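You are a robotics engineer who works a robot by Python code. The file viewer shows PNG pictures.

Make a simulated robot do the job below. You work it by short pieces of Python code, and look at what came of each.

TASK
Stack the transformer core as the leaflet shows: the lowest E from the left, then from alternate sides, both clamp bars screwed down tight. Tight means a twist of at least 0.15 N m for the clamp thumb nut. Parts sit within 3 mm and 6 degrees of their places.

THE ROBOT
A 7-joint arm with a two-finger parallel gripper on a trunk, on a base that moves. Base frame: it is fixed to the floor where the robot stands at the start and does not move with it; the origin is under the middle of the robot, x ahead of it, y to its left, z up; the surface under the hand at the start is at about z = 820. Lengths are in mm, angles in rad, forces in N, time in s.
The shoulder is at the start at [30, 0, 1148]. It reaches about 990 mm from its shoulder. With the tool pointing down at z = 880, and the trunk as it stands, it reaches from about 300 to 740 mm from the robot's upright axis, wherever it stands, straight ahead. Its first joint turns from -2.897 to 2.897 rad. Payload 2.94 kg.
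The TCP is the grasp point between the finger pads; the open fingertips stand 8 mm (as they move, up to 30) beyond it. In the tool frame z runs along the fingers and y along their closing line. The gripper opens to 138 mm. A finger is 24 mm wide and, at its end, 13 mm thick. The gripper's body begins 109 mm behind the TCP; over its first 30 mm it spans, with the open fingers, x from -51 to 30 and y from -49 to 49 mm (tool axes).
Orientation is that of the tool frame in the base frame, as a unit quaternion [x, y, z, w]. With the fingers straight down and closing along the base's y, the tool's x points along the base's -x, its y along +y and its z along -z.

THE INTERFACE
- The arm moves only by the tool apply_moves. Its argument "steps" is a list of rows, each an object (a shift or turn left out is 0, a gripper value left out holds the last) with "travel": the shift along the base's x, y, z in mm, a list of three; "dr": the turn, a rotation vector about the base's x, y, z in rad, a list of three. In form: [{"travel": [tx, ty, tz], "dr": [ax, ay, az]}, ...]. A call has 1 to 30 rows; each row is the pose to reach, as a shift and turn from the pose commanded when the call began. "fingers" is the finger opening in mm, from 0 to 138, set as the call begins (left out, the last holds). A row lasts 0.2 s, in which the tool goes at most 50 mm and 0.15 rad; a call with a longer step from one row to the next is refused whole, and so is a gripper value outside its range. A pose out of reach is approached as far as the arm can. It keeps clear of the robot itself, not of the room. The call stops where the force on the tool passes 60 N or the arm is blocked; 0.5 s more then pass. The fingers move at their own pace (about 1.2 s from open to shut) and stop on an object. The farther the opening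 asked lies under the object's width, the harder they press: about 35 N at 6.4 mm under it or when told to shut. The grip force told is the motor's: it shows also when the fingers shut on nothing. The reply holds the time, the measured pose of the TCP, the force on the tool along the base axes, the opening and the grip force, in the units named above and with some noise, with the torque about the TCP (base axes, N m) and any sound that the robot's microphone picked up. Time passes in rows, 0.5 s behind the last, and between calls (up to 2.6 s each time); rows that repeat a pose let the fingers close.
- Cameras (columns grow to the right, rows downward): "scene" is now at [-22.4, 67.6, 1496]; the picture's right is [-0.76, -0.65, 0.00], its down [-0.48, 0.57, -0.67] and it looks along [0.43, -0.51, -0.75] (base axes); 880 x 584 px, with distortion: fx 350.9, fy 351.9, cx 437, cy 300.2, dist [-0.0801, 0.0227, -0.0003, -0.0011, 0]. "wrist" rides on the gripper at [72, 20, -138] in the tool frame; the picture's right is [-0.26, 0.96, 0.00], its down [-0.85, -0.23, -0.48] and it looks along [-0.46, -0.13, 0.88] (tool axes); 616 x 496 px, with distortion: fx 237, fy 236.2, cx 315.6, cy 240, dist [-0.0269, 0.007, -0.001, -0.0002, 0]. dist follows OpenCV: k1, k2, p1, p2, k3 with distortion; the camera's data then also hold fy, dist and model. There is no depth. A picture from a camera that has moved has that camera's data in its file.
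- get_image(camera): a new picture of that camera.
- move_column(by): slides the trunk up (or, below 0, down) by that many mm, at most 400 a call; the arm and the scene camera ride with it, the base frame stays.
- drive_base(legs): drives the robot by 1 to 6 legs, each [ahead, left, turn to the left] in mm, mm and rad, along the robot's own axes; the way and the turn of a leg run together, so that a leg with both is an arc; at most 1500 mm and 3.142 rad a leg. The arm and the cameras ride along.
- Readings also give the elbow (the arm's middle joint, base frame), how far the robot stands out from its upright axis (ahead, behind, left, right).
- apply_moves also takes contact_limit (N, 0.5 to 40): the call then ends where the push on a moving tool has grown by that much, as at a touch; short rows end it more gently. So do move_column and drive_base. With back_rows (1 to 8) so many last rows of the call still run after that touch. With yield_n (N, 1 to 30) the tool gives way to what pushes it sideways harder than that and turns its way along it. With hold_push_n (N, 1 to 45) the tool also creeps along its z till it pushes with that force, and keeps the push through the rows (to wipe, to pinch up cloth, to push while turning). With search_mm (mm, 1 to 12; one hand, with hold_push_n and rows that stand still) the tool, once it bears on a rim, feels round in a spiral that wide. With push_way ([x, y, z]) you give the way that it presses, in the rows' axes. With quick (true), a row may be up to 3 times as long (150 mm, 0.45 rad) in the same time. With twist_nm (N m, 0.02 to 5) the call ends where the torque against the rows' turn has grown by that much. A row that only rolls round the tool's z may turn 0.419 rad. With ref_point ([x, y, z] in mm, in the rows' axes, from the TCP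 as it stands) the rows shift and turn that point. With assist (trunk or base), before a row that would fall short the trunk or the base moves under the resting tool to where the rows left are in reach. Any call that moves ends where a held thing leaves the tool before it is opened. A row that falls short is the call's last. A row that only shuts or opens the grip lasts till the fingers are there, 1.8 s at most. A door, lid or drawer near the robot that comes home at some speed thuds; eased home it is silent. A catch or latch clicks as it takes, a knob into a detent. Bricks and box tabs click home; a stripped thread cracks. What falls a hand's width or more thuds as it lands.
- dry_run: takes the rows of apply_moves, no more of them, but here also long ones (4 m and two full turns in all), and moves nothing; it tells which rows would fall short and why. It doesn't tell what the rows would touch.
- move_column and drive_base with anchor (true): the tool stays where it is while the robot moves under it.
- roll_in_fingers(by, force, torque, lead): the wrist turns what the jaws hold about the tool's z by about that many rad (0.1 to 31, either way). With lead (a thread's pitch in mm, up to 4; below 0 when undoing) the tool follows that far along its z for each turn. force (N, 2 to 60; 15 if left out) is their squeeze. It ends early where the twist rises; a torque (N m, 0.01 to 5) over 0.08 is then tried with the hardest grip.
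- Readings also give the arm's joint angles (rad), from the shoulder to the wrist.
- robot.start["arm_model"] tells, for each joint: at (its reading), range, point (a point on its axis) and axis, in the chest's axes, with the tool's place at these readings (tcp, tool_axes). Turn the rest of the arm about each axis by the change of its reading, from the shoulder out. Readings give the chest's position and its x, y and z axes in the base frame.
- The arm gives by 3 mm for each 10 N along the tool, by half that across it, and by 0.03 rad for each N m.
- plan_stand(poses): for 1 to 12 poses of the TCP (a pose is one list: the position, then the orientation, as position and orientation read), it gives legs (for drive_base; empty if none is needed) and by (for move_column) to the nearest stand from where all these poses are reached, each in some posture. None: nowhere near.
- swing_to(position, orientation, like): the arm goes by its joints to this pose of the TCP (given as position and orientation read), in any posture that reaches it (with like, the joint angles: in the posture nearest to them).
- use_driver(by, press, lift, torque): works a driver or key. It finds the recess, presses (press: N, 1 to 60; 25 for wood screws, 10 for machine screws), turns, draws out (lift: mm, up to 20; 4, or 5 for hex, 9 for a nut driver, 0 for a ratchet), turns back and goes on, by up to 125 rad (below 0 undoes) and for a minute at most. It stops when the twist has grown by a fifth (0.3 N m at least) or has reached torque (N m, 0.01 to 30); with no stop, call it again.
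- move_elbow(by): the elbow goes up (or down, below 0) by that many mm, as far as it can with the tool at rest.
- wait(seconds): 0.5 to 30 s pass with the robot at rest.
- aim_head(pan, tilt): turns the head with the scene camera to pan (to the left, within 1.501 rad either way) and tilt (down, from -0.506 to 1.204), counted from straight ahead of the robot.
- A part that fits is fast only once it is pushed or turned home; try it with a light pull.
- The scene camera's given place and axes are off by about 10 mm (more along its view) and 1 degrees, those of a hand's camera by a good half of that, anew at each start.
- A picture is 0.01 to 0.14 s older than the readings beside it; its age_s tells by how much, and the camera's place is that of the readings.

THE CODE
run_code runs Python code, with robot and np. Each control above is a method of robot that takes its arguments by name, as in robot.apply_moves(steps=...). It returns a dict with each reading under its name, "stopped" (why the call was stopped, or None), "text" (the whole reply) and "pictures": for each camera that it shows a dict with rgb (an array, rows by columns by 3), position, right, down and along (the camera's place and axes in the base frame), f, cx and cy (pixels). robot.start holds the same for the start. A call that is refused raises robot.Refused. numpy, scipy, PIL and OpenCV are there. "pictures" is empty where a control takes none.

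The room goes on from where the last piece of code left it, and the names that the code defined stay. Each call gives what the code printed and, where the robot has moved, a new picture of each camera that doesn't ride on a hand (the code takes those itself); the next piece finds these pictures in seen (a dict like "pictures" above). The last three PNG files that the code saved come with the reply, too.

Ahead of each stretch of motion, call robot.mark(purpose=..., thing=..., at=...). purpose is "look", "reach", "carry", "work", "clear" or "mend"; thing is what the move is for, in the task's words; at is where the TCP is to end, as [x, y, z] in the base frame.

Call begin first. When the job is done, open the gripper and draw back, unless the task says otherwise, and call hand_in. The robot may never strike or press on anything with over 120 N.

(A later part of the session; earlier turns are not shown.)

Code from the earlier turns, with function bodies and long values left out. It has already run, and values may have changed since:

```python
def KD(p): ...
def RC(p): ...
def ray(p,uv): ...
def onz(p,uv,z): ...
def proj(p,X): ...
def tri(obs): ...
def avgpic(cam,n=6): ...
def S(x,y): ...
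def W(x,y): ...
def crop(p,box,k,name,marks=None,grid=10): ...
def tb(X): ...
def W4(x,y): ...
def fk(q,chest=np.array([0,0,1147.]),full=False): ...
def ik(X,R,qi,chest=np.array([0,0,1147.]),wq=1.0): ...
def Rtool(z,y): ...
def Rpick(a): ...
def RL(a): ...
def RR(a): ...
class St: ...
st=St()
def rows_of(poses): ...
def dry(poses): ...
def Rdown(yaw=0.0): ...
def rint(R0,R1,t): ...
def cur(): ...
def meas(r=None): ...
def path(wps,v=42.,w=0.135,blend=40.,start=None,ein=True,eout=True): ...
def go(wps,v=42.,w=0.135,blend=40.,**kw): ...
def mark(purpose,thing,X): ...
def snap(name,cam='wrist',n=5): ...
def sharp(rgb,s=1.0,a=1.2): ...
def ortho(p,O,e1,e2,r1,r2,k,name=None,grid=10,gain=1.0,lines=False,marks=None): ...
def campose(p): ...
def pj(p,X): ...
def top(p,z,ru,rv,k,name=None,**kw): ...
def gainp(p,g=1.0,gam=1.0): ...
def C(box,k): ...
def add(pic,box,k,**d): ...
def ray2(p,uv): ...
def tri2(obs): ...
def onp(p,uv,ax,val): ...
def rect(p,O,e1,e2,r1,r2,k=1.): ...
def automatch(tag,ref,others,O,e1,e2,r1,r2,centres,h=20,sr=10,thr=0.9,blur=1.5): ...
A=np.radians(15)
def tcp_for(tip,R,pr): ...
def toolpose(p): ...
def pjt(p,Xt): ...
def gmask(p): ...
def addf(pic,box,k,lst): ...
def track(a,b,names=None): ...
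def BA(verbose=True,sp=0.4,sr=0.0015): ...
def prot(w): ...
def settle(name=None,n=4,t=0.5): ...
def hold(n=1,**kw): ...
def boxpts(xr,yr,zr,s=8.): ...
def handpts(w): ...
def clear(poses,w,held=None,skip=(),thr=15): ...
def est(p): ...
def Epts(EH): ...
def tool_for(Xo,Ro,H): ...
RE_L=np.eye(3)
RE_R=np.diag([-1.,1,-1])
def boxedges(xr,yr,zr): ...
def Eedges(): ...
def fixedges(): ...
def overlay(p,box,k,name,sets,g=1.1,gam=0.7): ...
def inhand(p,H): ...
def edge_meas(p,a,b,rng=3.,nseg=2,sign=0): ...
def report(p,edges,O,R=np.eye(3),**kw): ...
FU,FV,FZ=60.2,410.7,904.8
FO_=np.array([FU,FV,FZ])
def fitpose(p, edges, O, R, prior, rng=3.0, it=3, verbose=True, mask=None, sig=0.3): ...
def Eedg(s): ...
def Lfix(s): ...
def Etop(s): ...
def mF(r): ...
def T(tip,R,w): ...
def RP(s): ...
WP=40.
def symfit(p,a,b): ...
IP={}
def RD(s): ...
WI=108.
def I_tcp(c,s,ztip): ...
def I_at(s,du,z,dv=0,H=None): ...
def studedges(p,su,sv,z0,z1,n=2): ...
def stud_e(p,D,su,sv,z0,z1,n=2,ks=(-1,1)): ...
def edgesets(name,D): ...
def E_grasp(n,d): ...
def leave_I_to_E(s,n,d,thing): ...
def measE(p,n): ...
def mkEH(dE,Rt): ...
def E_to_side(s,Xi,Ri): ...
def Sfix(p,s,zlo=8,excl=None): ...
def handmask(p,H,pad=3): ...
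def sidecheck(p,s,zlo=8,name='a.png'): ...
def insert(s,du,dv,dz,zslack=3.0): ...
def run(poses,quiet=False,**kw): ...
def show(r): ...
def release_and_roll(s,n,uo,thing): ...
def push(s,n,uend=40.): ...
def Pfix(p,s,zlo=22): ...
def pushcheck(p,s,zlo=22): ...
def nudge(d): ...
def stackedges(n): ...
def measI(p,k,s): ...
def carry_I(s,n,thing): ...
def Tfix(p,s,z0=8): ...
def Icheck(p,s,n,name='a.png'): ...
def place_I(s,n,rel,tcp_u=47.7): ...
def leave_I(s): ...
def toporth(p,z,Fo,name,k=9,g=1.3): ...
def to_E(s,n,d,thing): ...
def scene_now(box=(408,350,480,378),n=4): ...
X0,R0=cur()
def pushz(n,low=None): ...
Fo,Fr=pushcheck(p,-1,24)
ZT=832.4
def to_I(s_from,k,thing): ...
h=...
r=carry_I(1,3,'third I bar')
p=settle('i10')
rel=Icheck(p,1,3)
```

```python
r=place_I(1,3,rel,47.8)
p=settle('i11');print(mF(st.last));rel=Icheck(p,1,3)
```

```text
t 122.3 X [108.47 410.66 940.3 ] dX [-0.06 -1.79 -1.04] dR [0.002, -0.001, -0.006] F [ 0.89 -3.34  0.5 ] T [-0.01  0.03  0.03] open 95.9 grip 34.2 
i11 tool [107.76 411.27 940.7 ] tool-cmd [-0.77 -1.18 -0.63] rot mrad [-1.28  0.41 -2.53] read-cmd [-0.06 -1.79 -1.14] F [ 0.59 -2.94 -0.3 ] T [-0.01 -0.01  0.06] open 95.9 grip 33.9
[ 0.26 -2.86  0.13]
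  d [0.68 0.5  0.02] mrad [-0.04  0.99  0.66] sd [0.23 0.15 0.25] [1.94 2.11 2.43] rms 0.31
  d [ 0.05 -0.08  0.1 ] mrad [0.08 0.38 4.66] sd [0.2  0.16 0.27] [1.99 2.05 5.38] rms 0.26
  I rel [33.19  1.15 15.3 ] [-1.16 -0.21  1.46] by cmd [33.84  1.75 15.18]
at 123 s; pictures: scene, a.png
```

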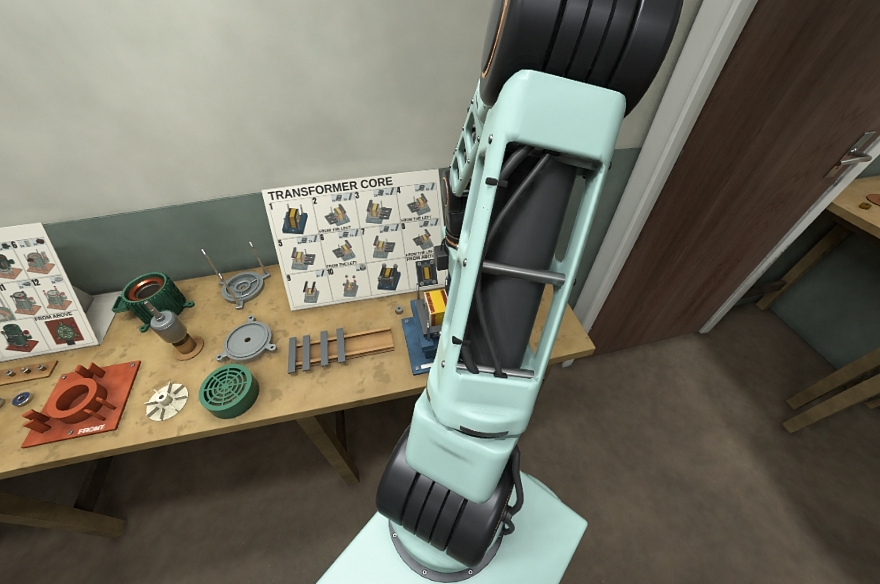

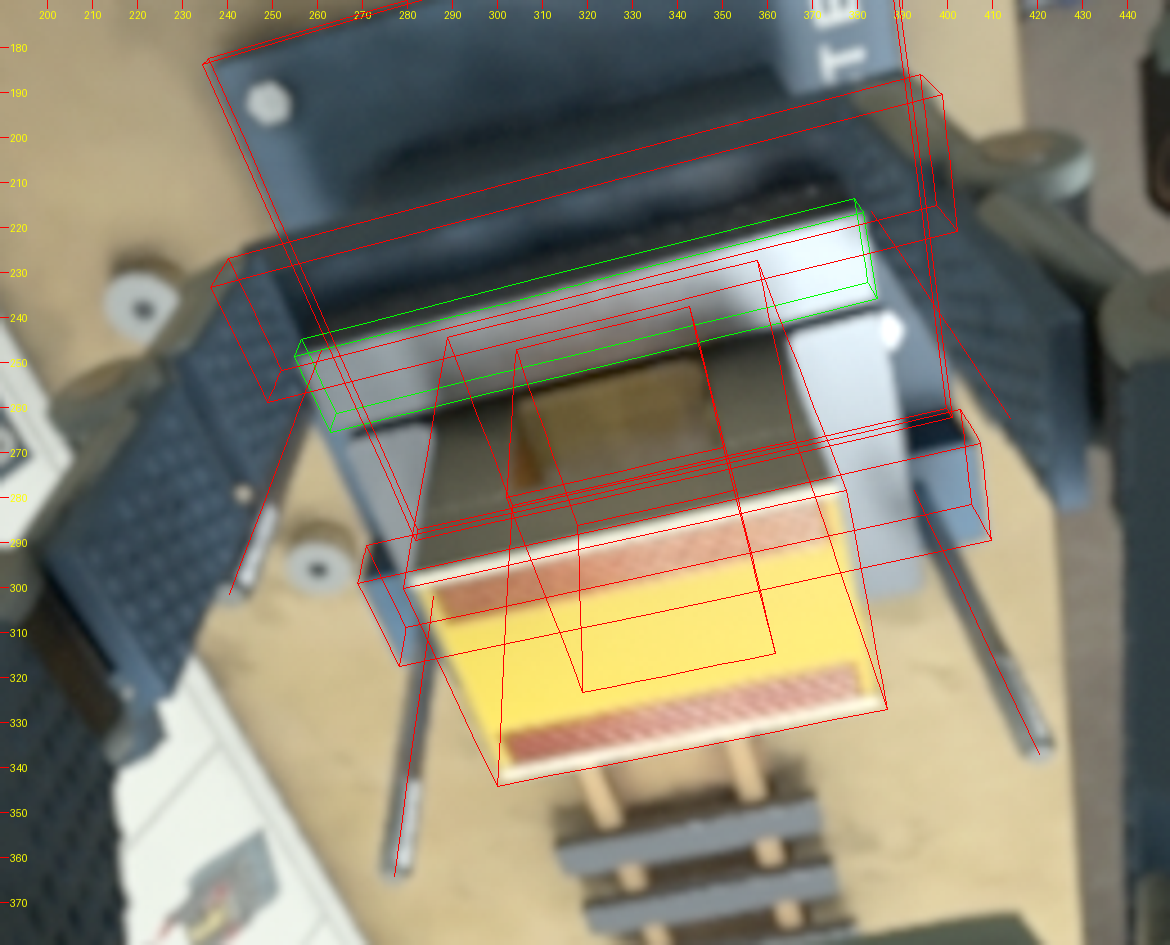

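```python
r=leave_I(1)
p=settle('i12')
Fo,Fr=fitpose(p,Tfix(p,1,24),FO_+(toolpose(p)[0]-p['cmd'][0]),np.eye(3),[1.5,1.5,.7,.002,.002,.003],verbose=1)
toporth(p,18,Fo,'b.png',k=7,g=1.1)
r=to_E(1,4,11,'fourth E')
p=settle('g4a');print(r['joint angles'])
dE,Rt=measE(p,4);EH=mkEH(dE,Rt);depth=abs((Rpick(A)@(np.array([0,0,prot(6)])-EH[0]))[2]);print(EH[0],depth)
crop(gainp(p,1.2,0.6),(210,110,430,330),4,'a.png')
```

```text
t 124.7 X [ 123.43  411.93 1010.1 ] dX [-1.11 -0.52  1.43] dR [0.002, -0.001, -0.004] F [ 0.1  1.2 -0.2] T [0.01 0.01 0.02] open 105.2 grip 0.0 
i12 tool [ 123.39  412.83 1009.69] tool-cmd [-1.14  0.37  1.02] rot mrad [-0.1  -0.12 -3.39] read-cmd [-1.19 -0.58  1.23] F [-0.26  0.18  0.2 ] T [ 0.05  0.   -0.02] open 105.2 grip 0.1
  d [ 1.14 -0.52  0.2 ] mrad [-0.1   1.02  1.78] sd [0.27 0.17 0.45] [1.98 2.28 2.94] rms 0.30
clear: {} 4 rows
clear: {'rack': (6.6, 15, 'hand')} 16 rows
t 129.3 X [275.29 653.25 902.9 ] dX [ 0.29  0.04 -1.56] dR [0.001, -0.001, 0.002] F [-0.82 -0.24  0.4 ] T [0.02 0.02 0.01] open 16.7 grip 0.1 
g4a tool [274.94 653.39 903.36] tool-cmd [-0.06  0.18 -1.1 ] rot mrad [1.38 1.49 1.41] read-cmd [ 0.13 -0.08 -1.36] F [ 0.3 -0.4  0.1] T [-0.03 -0.02  0.03] open 16.7 grip 0.1
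[1.199, 0.97, 0.127, 1.161, 0.026, 0.782, -0.51]
  d [0.89 0.43 0.16] mrad [-0.02  1.58  3.07] sd [0.22 0.56 1.1 ] [2.   6.17 3.71] rms 0.12
  E-tool [  0.95   7.34 -14.2 ]
[-3.39  0.   15.62] 12.249158433288324
at 130 s; pictures: scene, b.png, a.png
```

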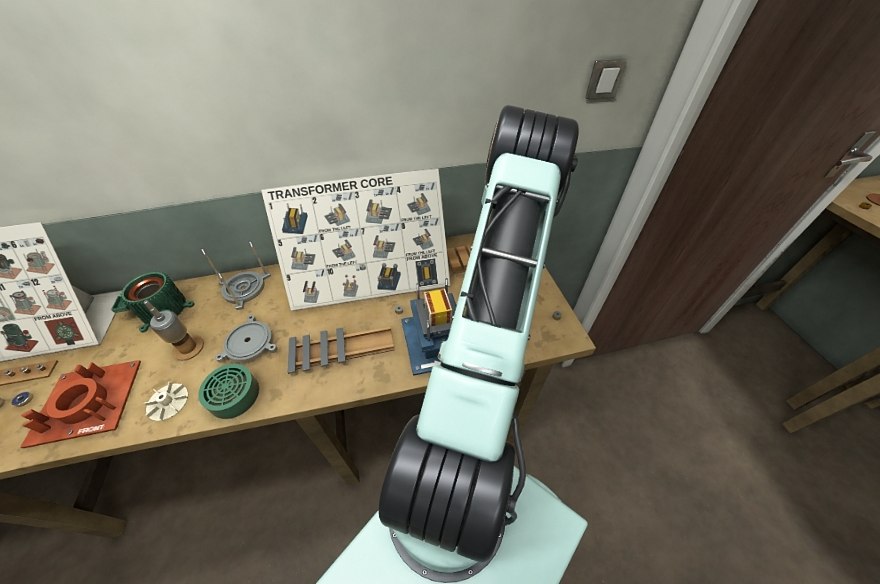

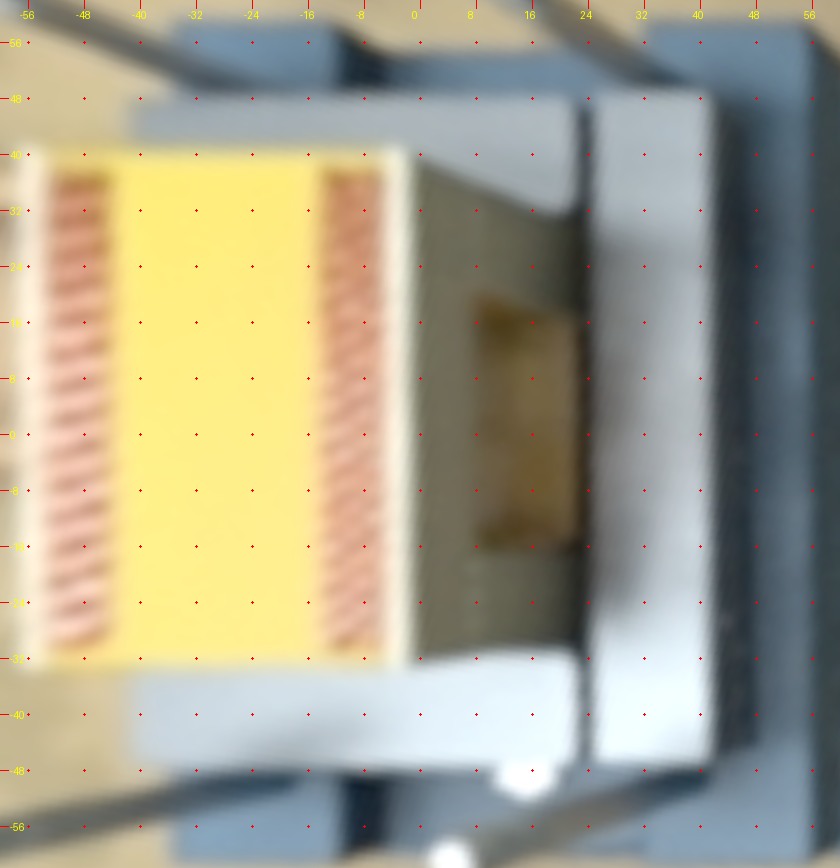

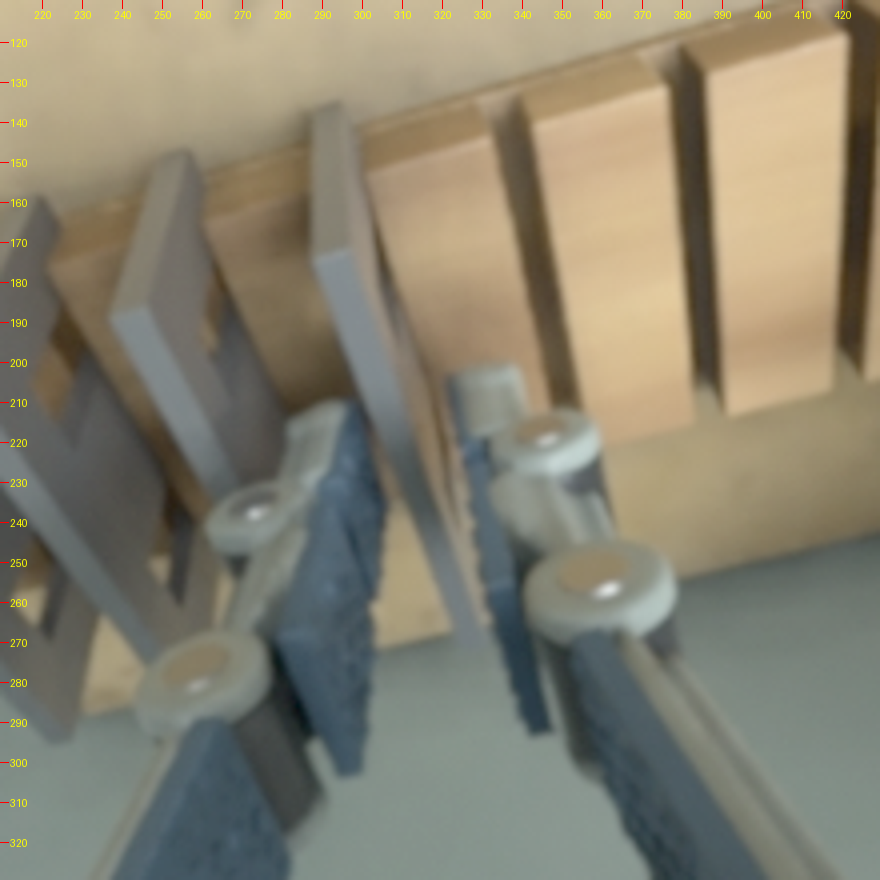

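```python
def scenecheck(s_,guess,full=True,name=None):
    s=scene_now();R=RE_L if s_<0 else RE_R;k=-s_
    ed=[e for e in Etop(k) if e[0]!='tip']+[('tipT',(64,-12,3*k),(64,12,3*k)),('tipN',(64,-45,3*k),(64,-35,3*k),{'n':1})]
    if s_>0: ed=[e for e in ed if e[0] not in('tipN',)]
    Xs,Rs=fitpose(s,ed,FO_+guess,R,[3,3,.1,.003,.003,.01],verbose=1,rng=1.5);print('  scene E rel',Xs-FO_)
    if name: overlay(s,(380,275,500,350),10,name,[(Xs+Eedges()@Rs.T,(0,255,0))])
def carry_E(s,n,z,thing):
    r=hold(1,fingers=0)
    if abs(r['opening']-6)>1: print('BAD GRIP');return r
    Xi,Ri=tool_for([FU+s*104,FV,FZ+z],RE_L if s<0 else RE_R,EH)
    pl=E_to_side(s,Xi,Ri);clear(pl[3:],6,Epts(EH),thr=12)
    mark('carry',thing,Xi+[-s*44,0,6*n-3-z])
    r=run(pl);print(r['joint angles'],r['elbow']);return r
r=carry_E(1,4,29,'fourth E')
p=settle('r5',t=0.8);sidecheck(p,1,22)
scenecheck(1,[104,0,29],name='b.png')
```

```text
t 130.6 X [275.35 653.17 903.1 ] dX [ 0.35 -0.04 -1.36] dR [0.001, -0.001, 0.002] F [ 0.44 -0.1   0.19] T [-0.02  0.02 -0.01] open 5.8 grip 34.3 
clear: {'rack': (0.0, 0, 'held'), 'stud+1-1': (5.9, 17, 'held'), 'stud+1+1': (6.0, 17, 'held')} 18 rows
t 135.2 X [179.32 402.63 933.1 ] dX [ 0.91 -0.75 -0.7 ] dR [0.001, -0.004, 0.001] F [ 0.26 -0.18 -2.5 ] T [-0.03 -0.09 -0.05] open 5.8 grip 34.3 
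[1.915, 1.321, 0.438, 1.374, 0.613, 1.689, -0.962] [-76.4, -342.3, 1205.0]
r5 tool [177.39 402.26 933.82] tool-cmd [-1.02 -1.12  0.02] rot mrad [-0.58 -5.36 -0.35] read-cmd [ 1.25 -0.87 -0.4 ] F [ 0.   0.  -1.9] T [-0.04 -0.13 -0.01] open 5.8 grip 34.8
  d [-0.34 -0.49 -1.18] mrad [-0.24 -0.3  -0.29] sd [0.61 0.31 0.22] [1.96 2.01 2.02] rms 0.36
  d [-0.03  0.42  0.17] mrad [  2.97 -10.6   -0.6 ] sd [0.3  0.21 0.27] [5.08 4.73 3.51] rms 0.36
E origin rel [104.32   0.93  30.24] tip [40.33  0.98 29.24]  unfitted [104.34   0.5   30.1 ] [40.34  0.52 29.76]
  shift [-0.1  -0.28] cc 0.979
  d [ 0.57 -0.16  0.  ] mrad [-0.56 -0.16  5.5 ] sd [0.37 0.49 0.1 ] [3.   2.99 9.18] rms 0.37
  scene E rel [104.57  -0.16  29.  ]
at 136 s; pictures: scene, a.png, b.png
```

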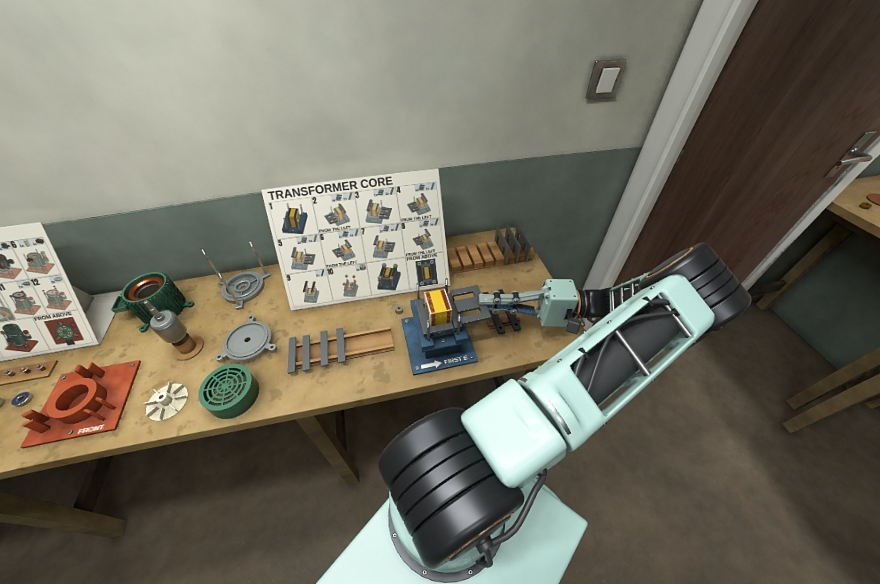

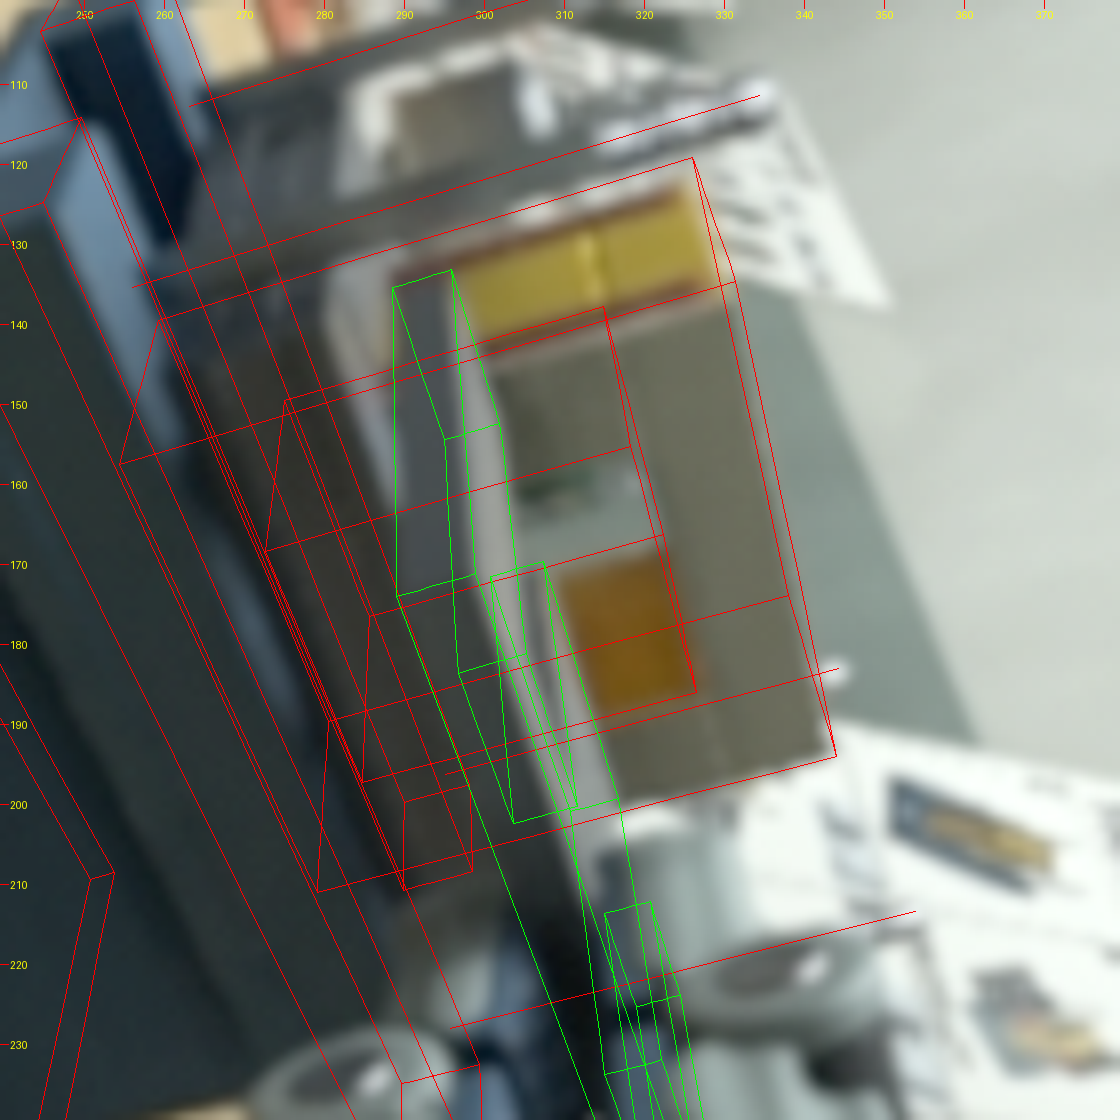

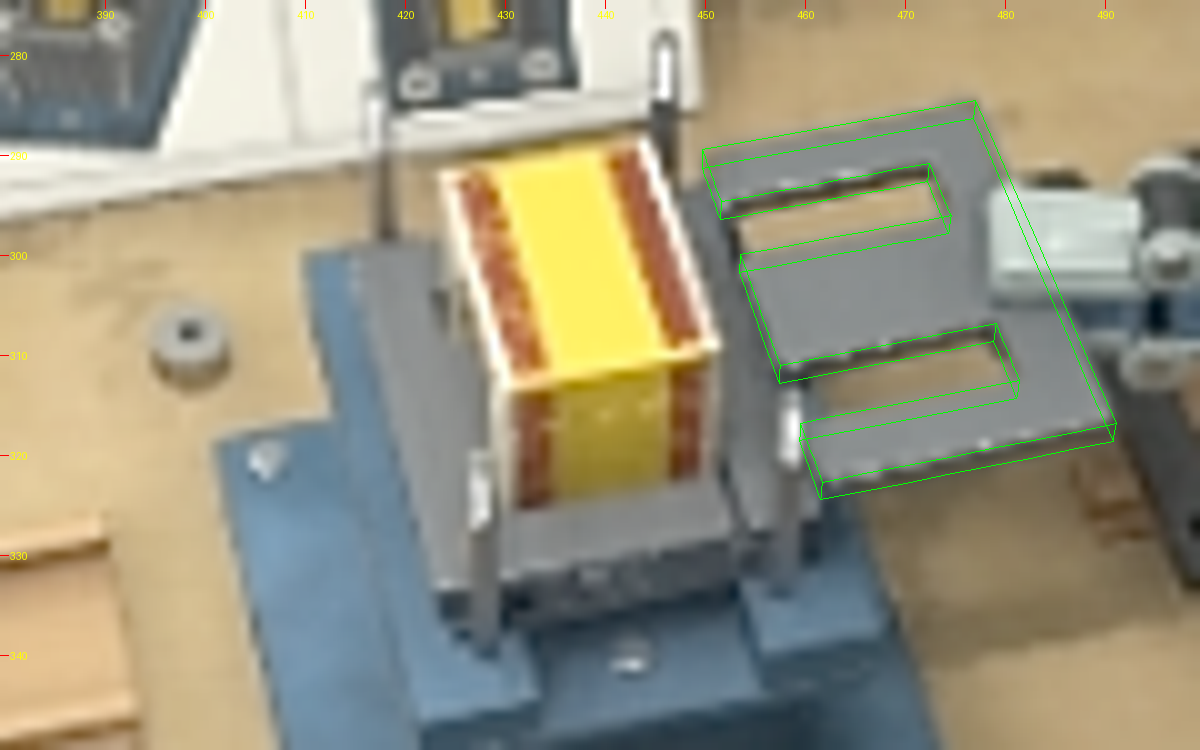

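```python
def insert(s,du,dv,dz):
    X0,R0=cur();us=[2,6,11,15,19,23]+list(np.linspace(23,du,6)[1:])
    drop=max(0,-dz-1.8);pl=[]
    for u in us:
        t=np.clip((u-8)/(du-8),0,1);pl.append((X0+[-s*u,dv,-drop*t**1.3],R0))
    pl+=[(X0+[-s*du,dv,(-drop+dz)/2],R0),(X0+[-s*du,dv,dz],R0)]
    return run(pl,contact_limit=6)
r=insert(1,44.5,0.2,-8.8)
p=settle('r6');print(mF(st.last));sidecheck(p,1,26)
```

```text
t 139.1 X [133.99 403.24 926.2 ] dX [ 0.08 -0.34  1.2 ] dR [0.003, 0.006, 0.003] F [0.3 0.1 2.4] T [-0.    0.1  -0.02] open 5.8 grip 34.8 
r6 tool [132.51 403.41 926.05] tool-cmd [-1.4  -0.17  1.05] rot mrad [ 2.84  8.23 -1.9 ] read-cmd [ 0.08 -0.34  1.1 ] F [ 0.18 -0.24  2.7 ] T [0.   0.08 0.02] open 5.8 grip 34.7
[ 0.25 -0.16  2.72]
  d [-0.22 -0.15 -1.71] mrad [-0.33 -0.47 -0.39] sd [0.5  0.32 0.16] [1.96 2.05 2.05] rms 0.55
  d [0.   0.38 0.01] mrad [ 2.23  1.28 -0.48] sd [0.29 0.19 0.2 ] [4.54 3.78 3.22] rms 0.35
E origin rel [59.75  0.77 22.04] tip [-4.25  0.9  22.67]  unfitted [59.74  0.38 22.05] [-4.26  0.5  22.58]
at 140 s; pictures: scene, a.png
```

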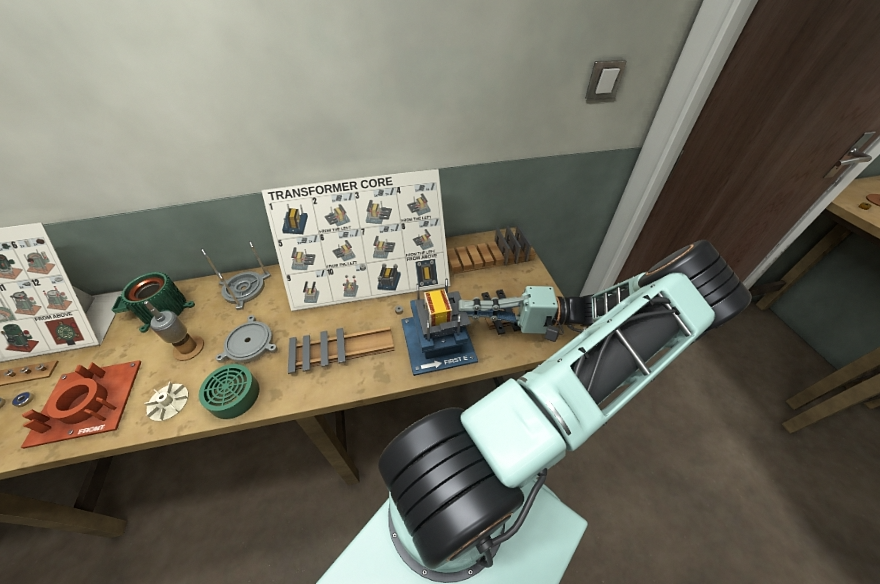

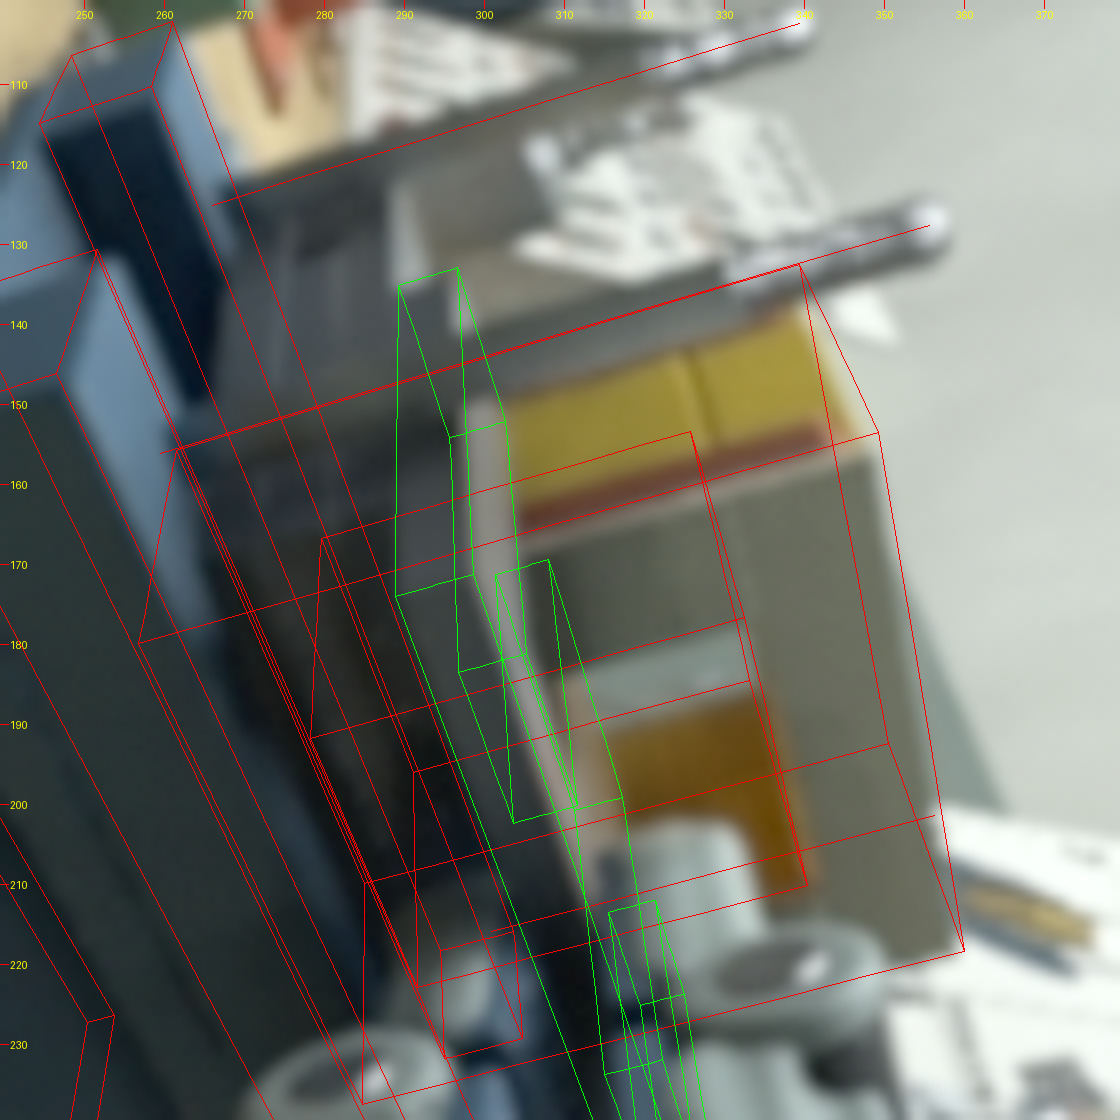

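```python
def release_and_roll(s,zt,uo,thing):
    X0,R0=cur();Xr=X0+[s*22,0,2.0]
    mark('clear',thing,Xr)
    r=run([(X0+[0,0,0.8],R0)]+path([(Xr,R0)],v=12,start=(X0+[0,0,0.8],R0)),fingers=13)
    if r['stopped']: return r
    pl=path([T([FU+s*(uo+12),FV-2,max(zt,X0[2])+5],rint(R0,RP(s),0.5),WP)+(10,),T([FU+s*(uo+4),FV,zt],RP(s),WP)],v=30,w=0.145)
    clear(pl,WP,thr=10)
    mark('work',thing,tcp_for([FU+s*40,FV,zt],RP(s),prot(WP)))
    return run(pl,fingers=WP)
def push2(s,zt,d=(0,0,0),uend=40.,lim=10):
    X0,R0=cur();Xe=T(np.array([FU+s*uend,FV,zt])+d,RP(s),WP)[0]
    return go([(np.r_[X0[0]-s*4,Xe[1:]],RP(s),2),(Xe,RP(s))],v=6,contact_limit=lim)
zt=FZ+1.8+12
r=release_and_roll(1,zt,60,'fourth E')
p=settle('r7');Fo,Fr=pushcheck(p,1,30)
crop(gainp(p,1.1,0.7),(200,90,440,290),4,'a.png')
```

```text
t 142.0 X [155.99 403.31 926.8 ] dX [ 0.08 -0.27 -0.2 ] dR [0.0, -0.001, 0.001] F [ 0.48 -0.64  0.5 ] T [-0.   -0.03  0.01] open 12.6 grip 0.0 
clear: {} 14 rows
t 145.2 X [153.85 409.97 917.9 ] dX [-0.34 -0.73 -0.7 ] dR [0.001, 0.006, 0.004] F [-0.64  0.02  0.  ] T [ 0.01 -0.03  0.  ] open 40.1 grip 0.0 
r7 tool [153.56 409.5  918.58] tool-cmd [-0.63 -1.2  -0.02] rot mrad [2.81 3.84 4.51] read-cmd [-0.48 -0.71 -0.6 ] F [0.44 0.58 0.2 ] T [ 0.01 -0.01  0.01] open 40.1 grip 0.1
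  d [ 0.33 -0.57 -0.48] mrad [ 0.82 -0.02  0.22] sd [0.62 0.2  0.38] [2.17 1.99 2.01] rms 0.70
  pad bottom corner rel [63.62  0.47  2.8 ] cmd [63.99  0.    2.2 ]
at 146 s; pictures: scene, a.png
```

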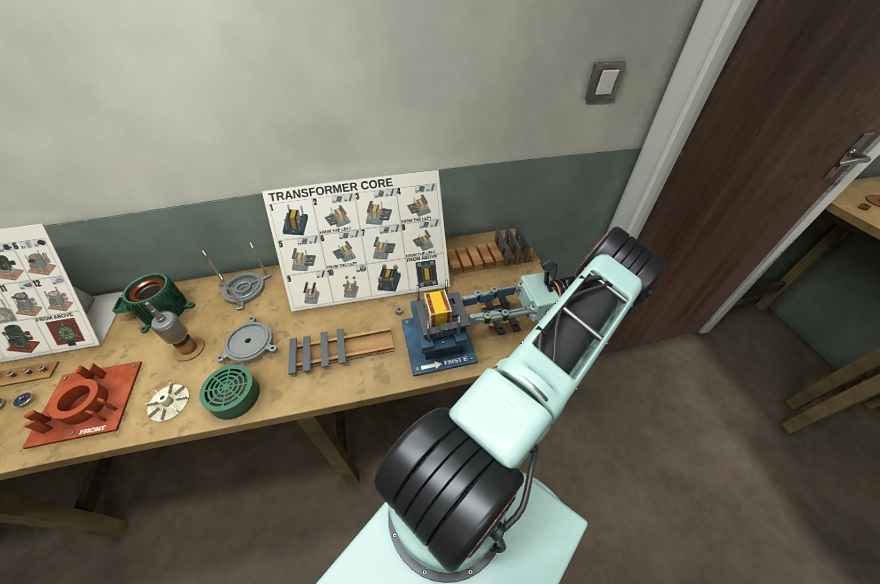

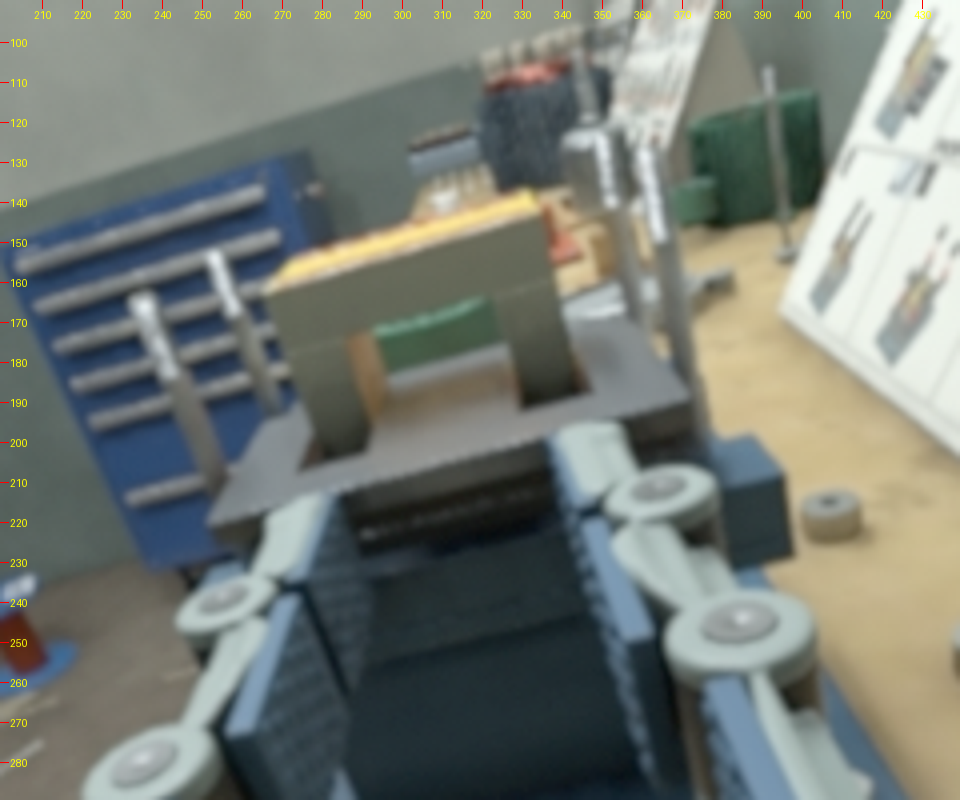

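```python
r=push2(1,zt,d=(0,0,0.3),uend=40.1)
p=settle('r8');print(mF(st.last));Fo,Fr=pushcheck(p,1,30)
s=scene_now();overlay(s,(395,275,475,350),12,'b.png',[(stackedges(4),(0,255,0))])
if not r['stopped']:
    r=to_I(1,4,'fourth I bar')
    p=settle('i13');print(r['joint angles'])
    h=measI(p,4,-1)
    crop(gainp(p,1.1,0.7),(170,130,470,350),4,'a.png')
```

```text
t 147.3 X [132.13 410.86 919.4 ] dX [1.84 0.16 0.5 ] dR [0.002, 0.004, 0.006] F [ 2.12 -0.65  0.8 ] T [-0.05 -0.    0.13] open 40.1 grip 0.7 
r8 tool [131.23 410.37 919.5 ] tool-cmd [ 0.94 -0.33  0.6 ] rot mrad [3.39 4.09 6.08] read-cmd [1.74 0.46 0.3 ] F [ 2.52 -0.85  0.8 ] T [-0.05  0.03  0.02] open 40.1 grip 0.3
[ 2.37 -0.92  0.56]
  d [-0.08 -0.97 -0.8 ] mrad [ 0.88 -0.25 -0.04] sd [0.48 0.18 0.24] [2.05 2.01 1.97] rms 0.60
  pad bottom corner rel [40.12  0.83  3.42] cmd [40.09  0.    2.5 ]
  shift [-0.23  0.62] cc 0.948
clear: {} 20 rows
t 152.9 X [-179.72  438.56  855.5 ] dX [-1.53 -1.47 -0.6 ] dR [0.003, 0.001, -0.004] F [ 0.66 -0.38  0.  ] T [ 0.01 -0.01 -0.02] open 107.7 grip 0.1 
i13 tool [-179.89  438.77  855.88] tool-cmd [-1.69 -1.26 -0.22] rot mrad [ 2.11  1.05 -1.02] read-cmd [-1.39 -1.49 -0.2 ] F [ 0.06 -0.08  0.  ] T [ 0.04 -0.01 -0.04] open 107.7 grip 0.1
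[0.426, 0.648, 0.182, 1.984, -0.216, 0.525, 2.126]
  d [ 1.07  0.92 -0.18] mrad [ 0.09 -0.15  3.49] sd [0.24 0.19 0.4 ] [2.   2.   4.45] rms 0.15
  in hand [-15.2    0.89  21.46] yaw mrad 4.515826051342497
at 153 s; pictures: scene, b.png, a.png
```

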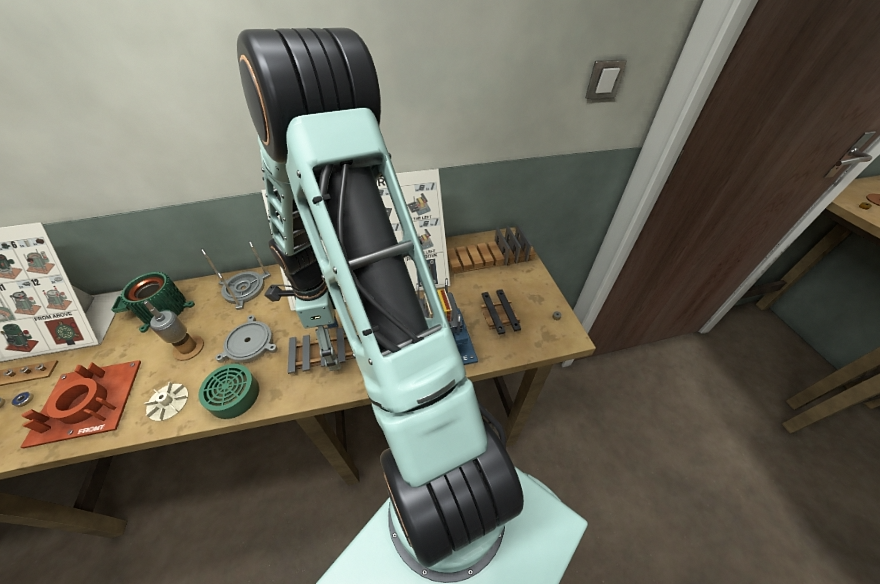

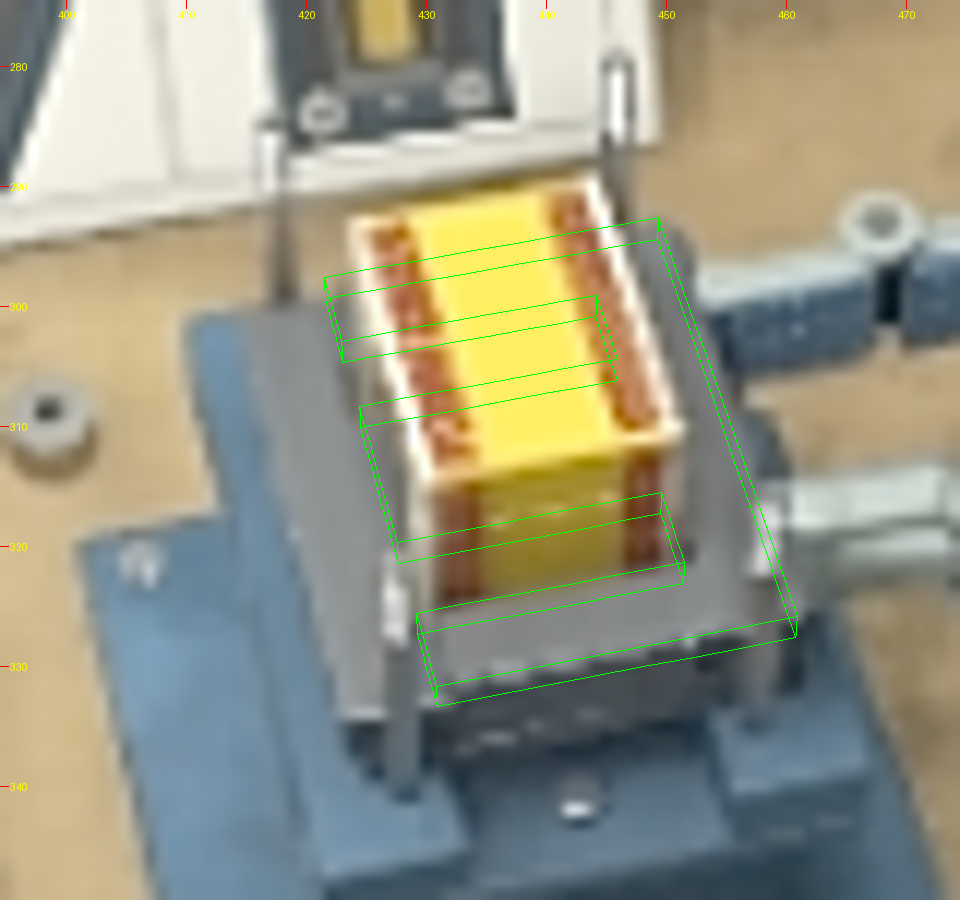

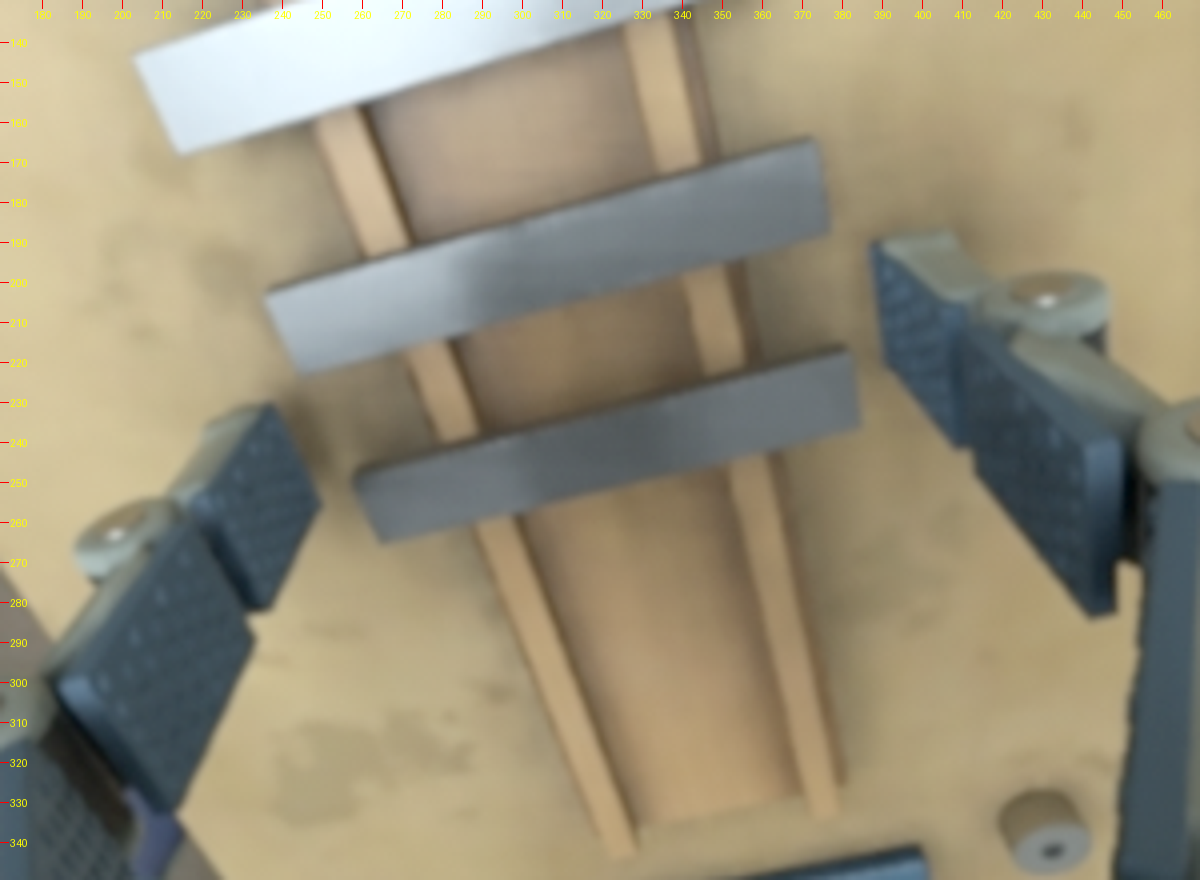

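```python
X0,R0=cur();r=run([(X0+[1.0,0.5,0],R0)],quiet=True)
IH=np.array([h[0]+0.9,0,h[2]])
def carry_I(s,n,thing):
    X0,R0=cur()
    r=hold(1,fingers=89)
    if abs(r['opening']-96)>1.5: print('BAD GRIP');return r
    Xq=I_at(s,14,FZ+6*n-3+6)
    if s>0: wps=[(X0+[0,0,40],R0,20),([max(X0[0]+30,-45),420,1030],R0,50),(np.r_[Xq[0]+4,Xq[1],1040],R0,45),(Xq,R0)]
    else: wps=[(X0+[0,0,40],R0,25),(Xq+[-45,0,14],R0,30),(Xq,R0)]
    pl=path(wps,v=36);pl=pl[:-1]+[((pl[-2][0]+3*pl[-1][0])/4,R0),pl[-1]];clear(pl[1:],96,IH+boxpts((-8,8),(-48,48),(-3,3)),thr=15)
    mark('carry',thing,I_at(s,1.5,FZ+6*n-3))
    return run(pl)
r=carry_I(-1,4,'fourth I bar')
p=settle('i14',t=0.8);rel=Icheck(p,-1,4)
```

```text
t 155.1 X [-177.56  439.68  855.8 ] dX [-0.37 -0.84 -0.3 ] dR [0.003, 0.001, -0.004] F [-0.07 -0.13  0.02] T [-0.05  0.01 -0.01] open 95.7 grip 34.4 
clear: {'Irest': (12.2, 0, 'held'), 'stud-1-1': (3.3, 8, 'held'), 'stud-1+1': (3.5, 8, 'held')} 9 rows
t 157.4 X [  0.89 411.26 951.6 ] dX [ 0.98  0.56 -1.66] dR [0.003, 0.001, -0.004] F [ 0.34 -0.12 -0.8 ] T [ 0.01 -0.    0.03] open 95.7 grip 34.0 
i14 tool [  0.2  410.88 951.45] tool-cmd [ 0.29  0.18 -1.81] rot mrad [ 1.76  1.61 -2.46] read-cmd [ 0.48  0.56 -1.56] F [ 0.38 -0.34 -1.  ] T [0.04 0.   0.02] open 95.7 grip 33.8
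  d [-0.09 -0.29  1.57] mrad [0.1  0.01 2.08] sd [0.39 0.22 0.4 ] [1.95 1.85 2.66] rms 0.42
  d [-0.03 -0.27  0.07] mrad [-0.05 -0.31  4.07] sd [0.19 0.16 0.26] [1.99 2.03 4.8 ] rms 0.22
  I rel [-45.97   0.13  25.48] [ 1.6   1.3  -0.47] by cmd [-46.   0.  27.]
at 158 s; pictures: scene, a.png
```

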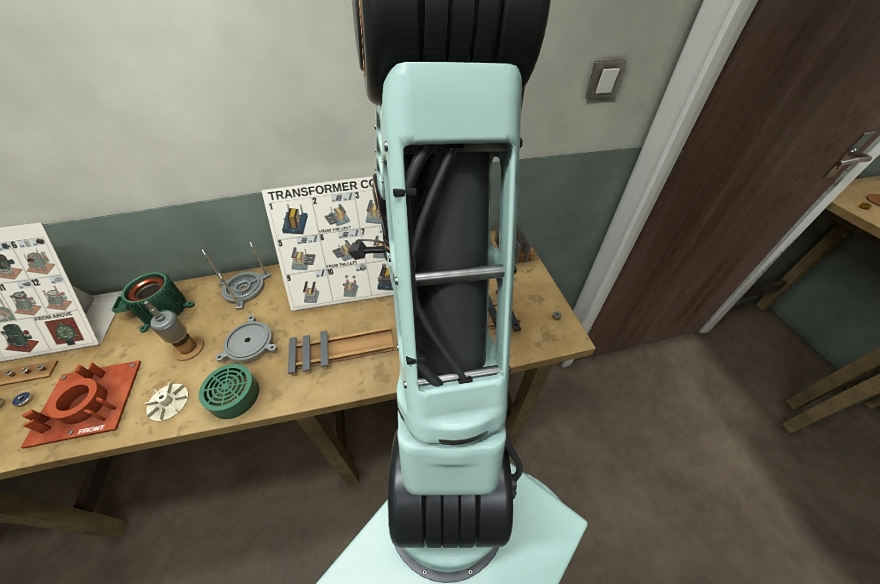

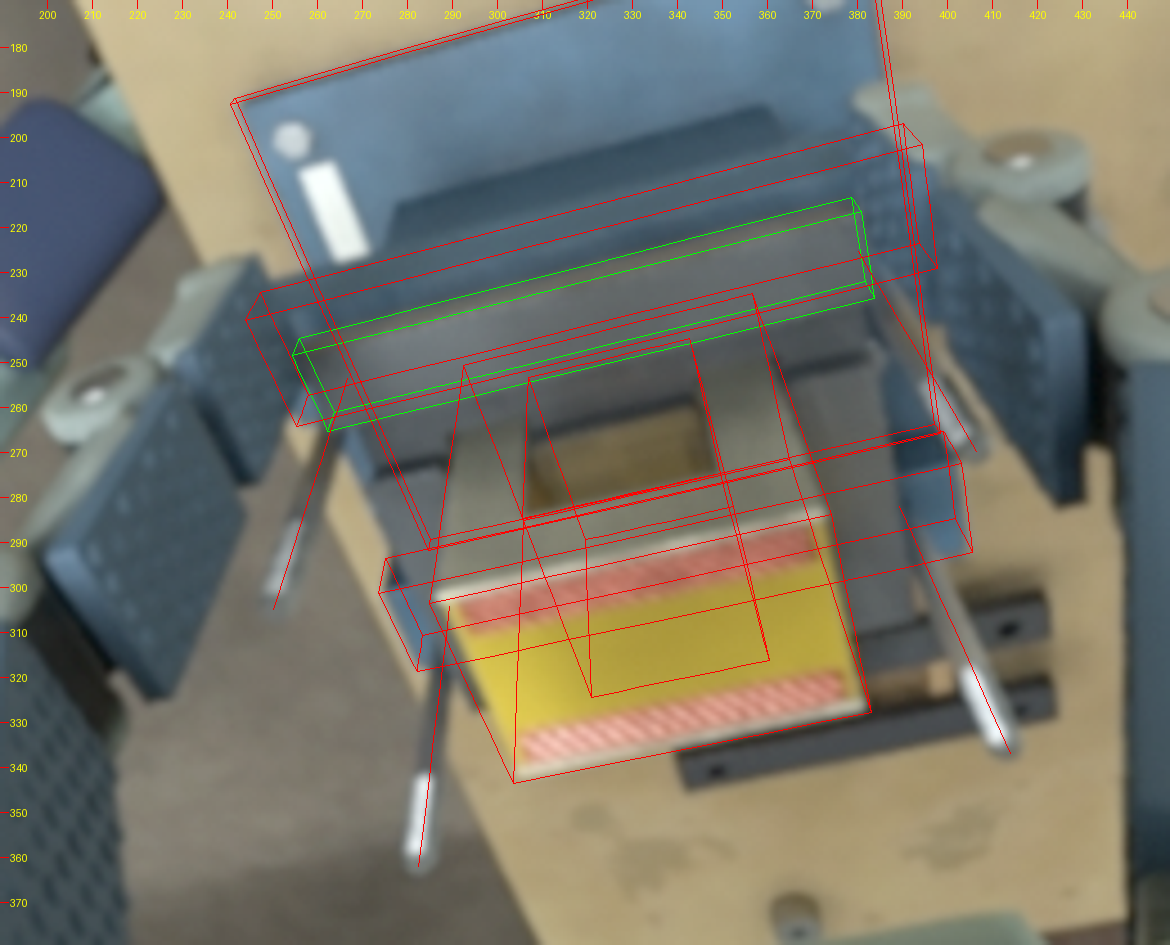

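```python
r=place_I(-1,4,rel,47.8)
p=settle('i15');print(mF(st.last));rel=Icheck(p,-1,4)
```

```text
t 159.8 X [ 11.03 410.28 948.4 ] dX [-1.34 -0.3  -0.49] dR [0.003, 0.001, -0.004] F [ 0.58 -0.94 -0.2 ] T [ 0.02  0.02 -0.01] open 95.7 grip 34.2 
i15 tool [ 12.84 411.86 947.7 ] tool-cmd [ 0.47  1.29 -1.18] rot mrad [ 2.63 -0.76 -3.3 ] read-cmd [-1.34 -0.3  -0.39] F [-0.7  0.1 -1.8] T [-0.    0.02  0.01] open 95.7 grip 34.1
[ 0.26 -0.08 -1.11]
  d [ 1.2  -1.05  0.76] mrad [-0.02 -0.89  0.12] sd [0.3  0.14 0.34] [1.95 2.1  2.14] rms 0.53
  d [-0.17 -0.4   0.58] mrad [-0.24 -0.37  3.83] sd [0.36 0.26 0.63] [2.01 2.05 5.21] rms 0.30
  I rel [-34.86   0.53  22.48] [ 2.41 -0.23  0.41] by cmd [-33.53  -0.13  22.62]
at 160 s; pictures: scene, a.png
```

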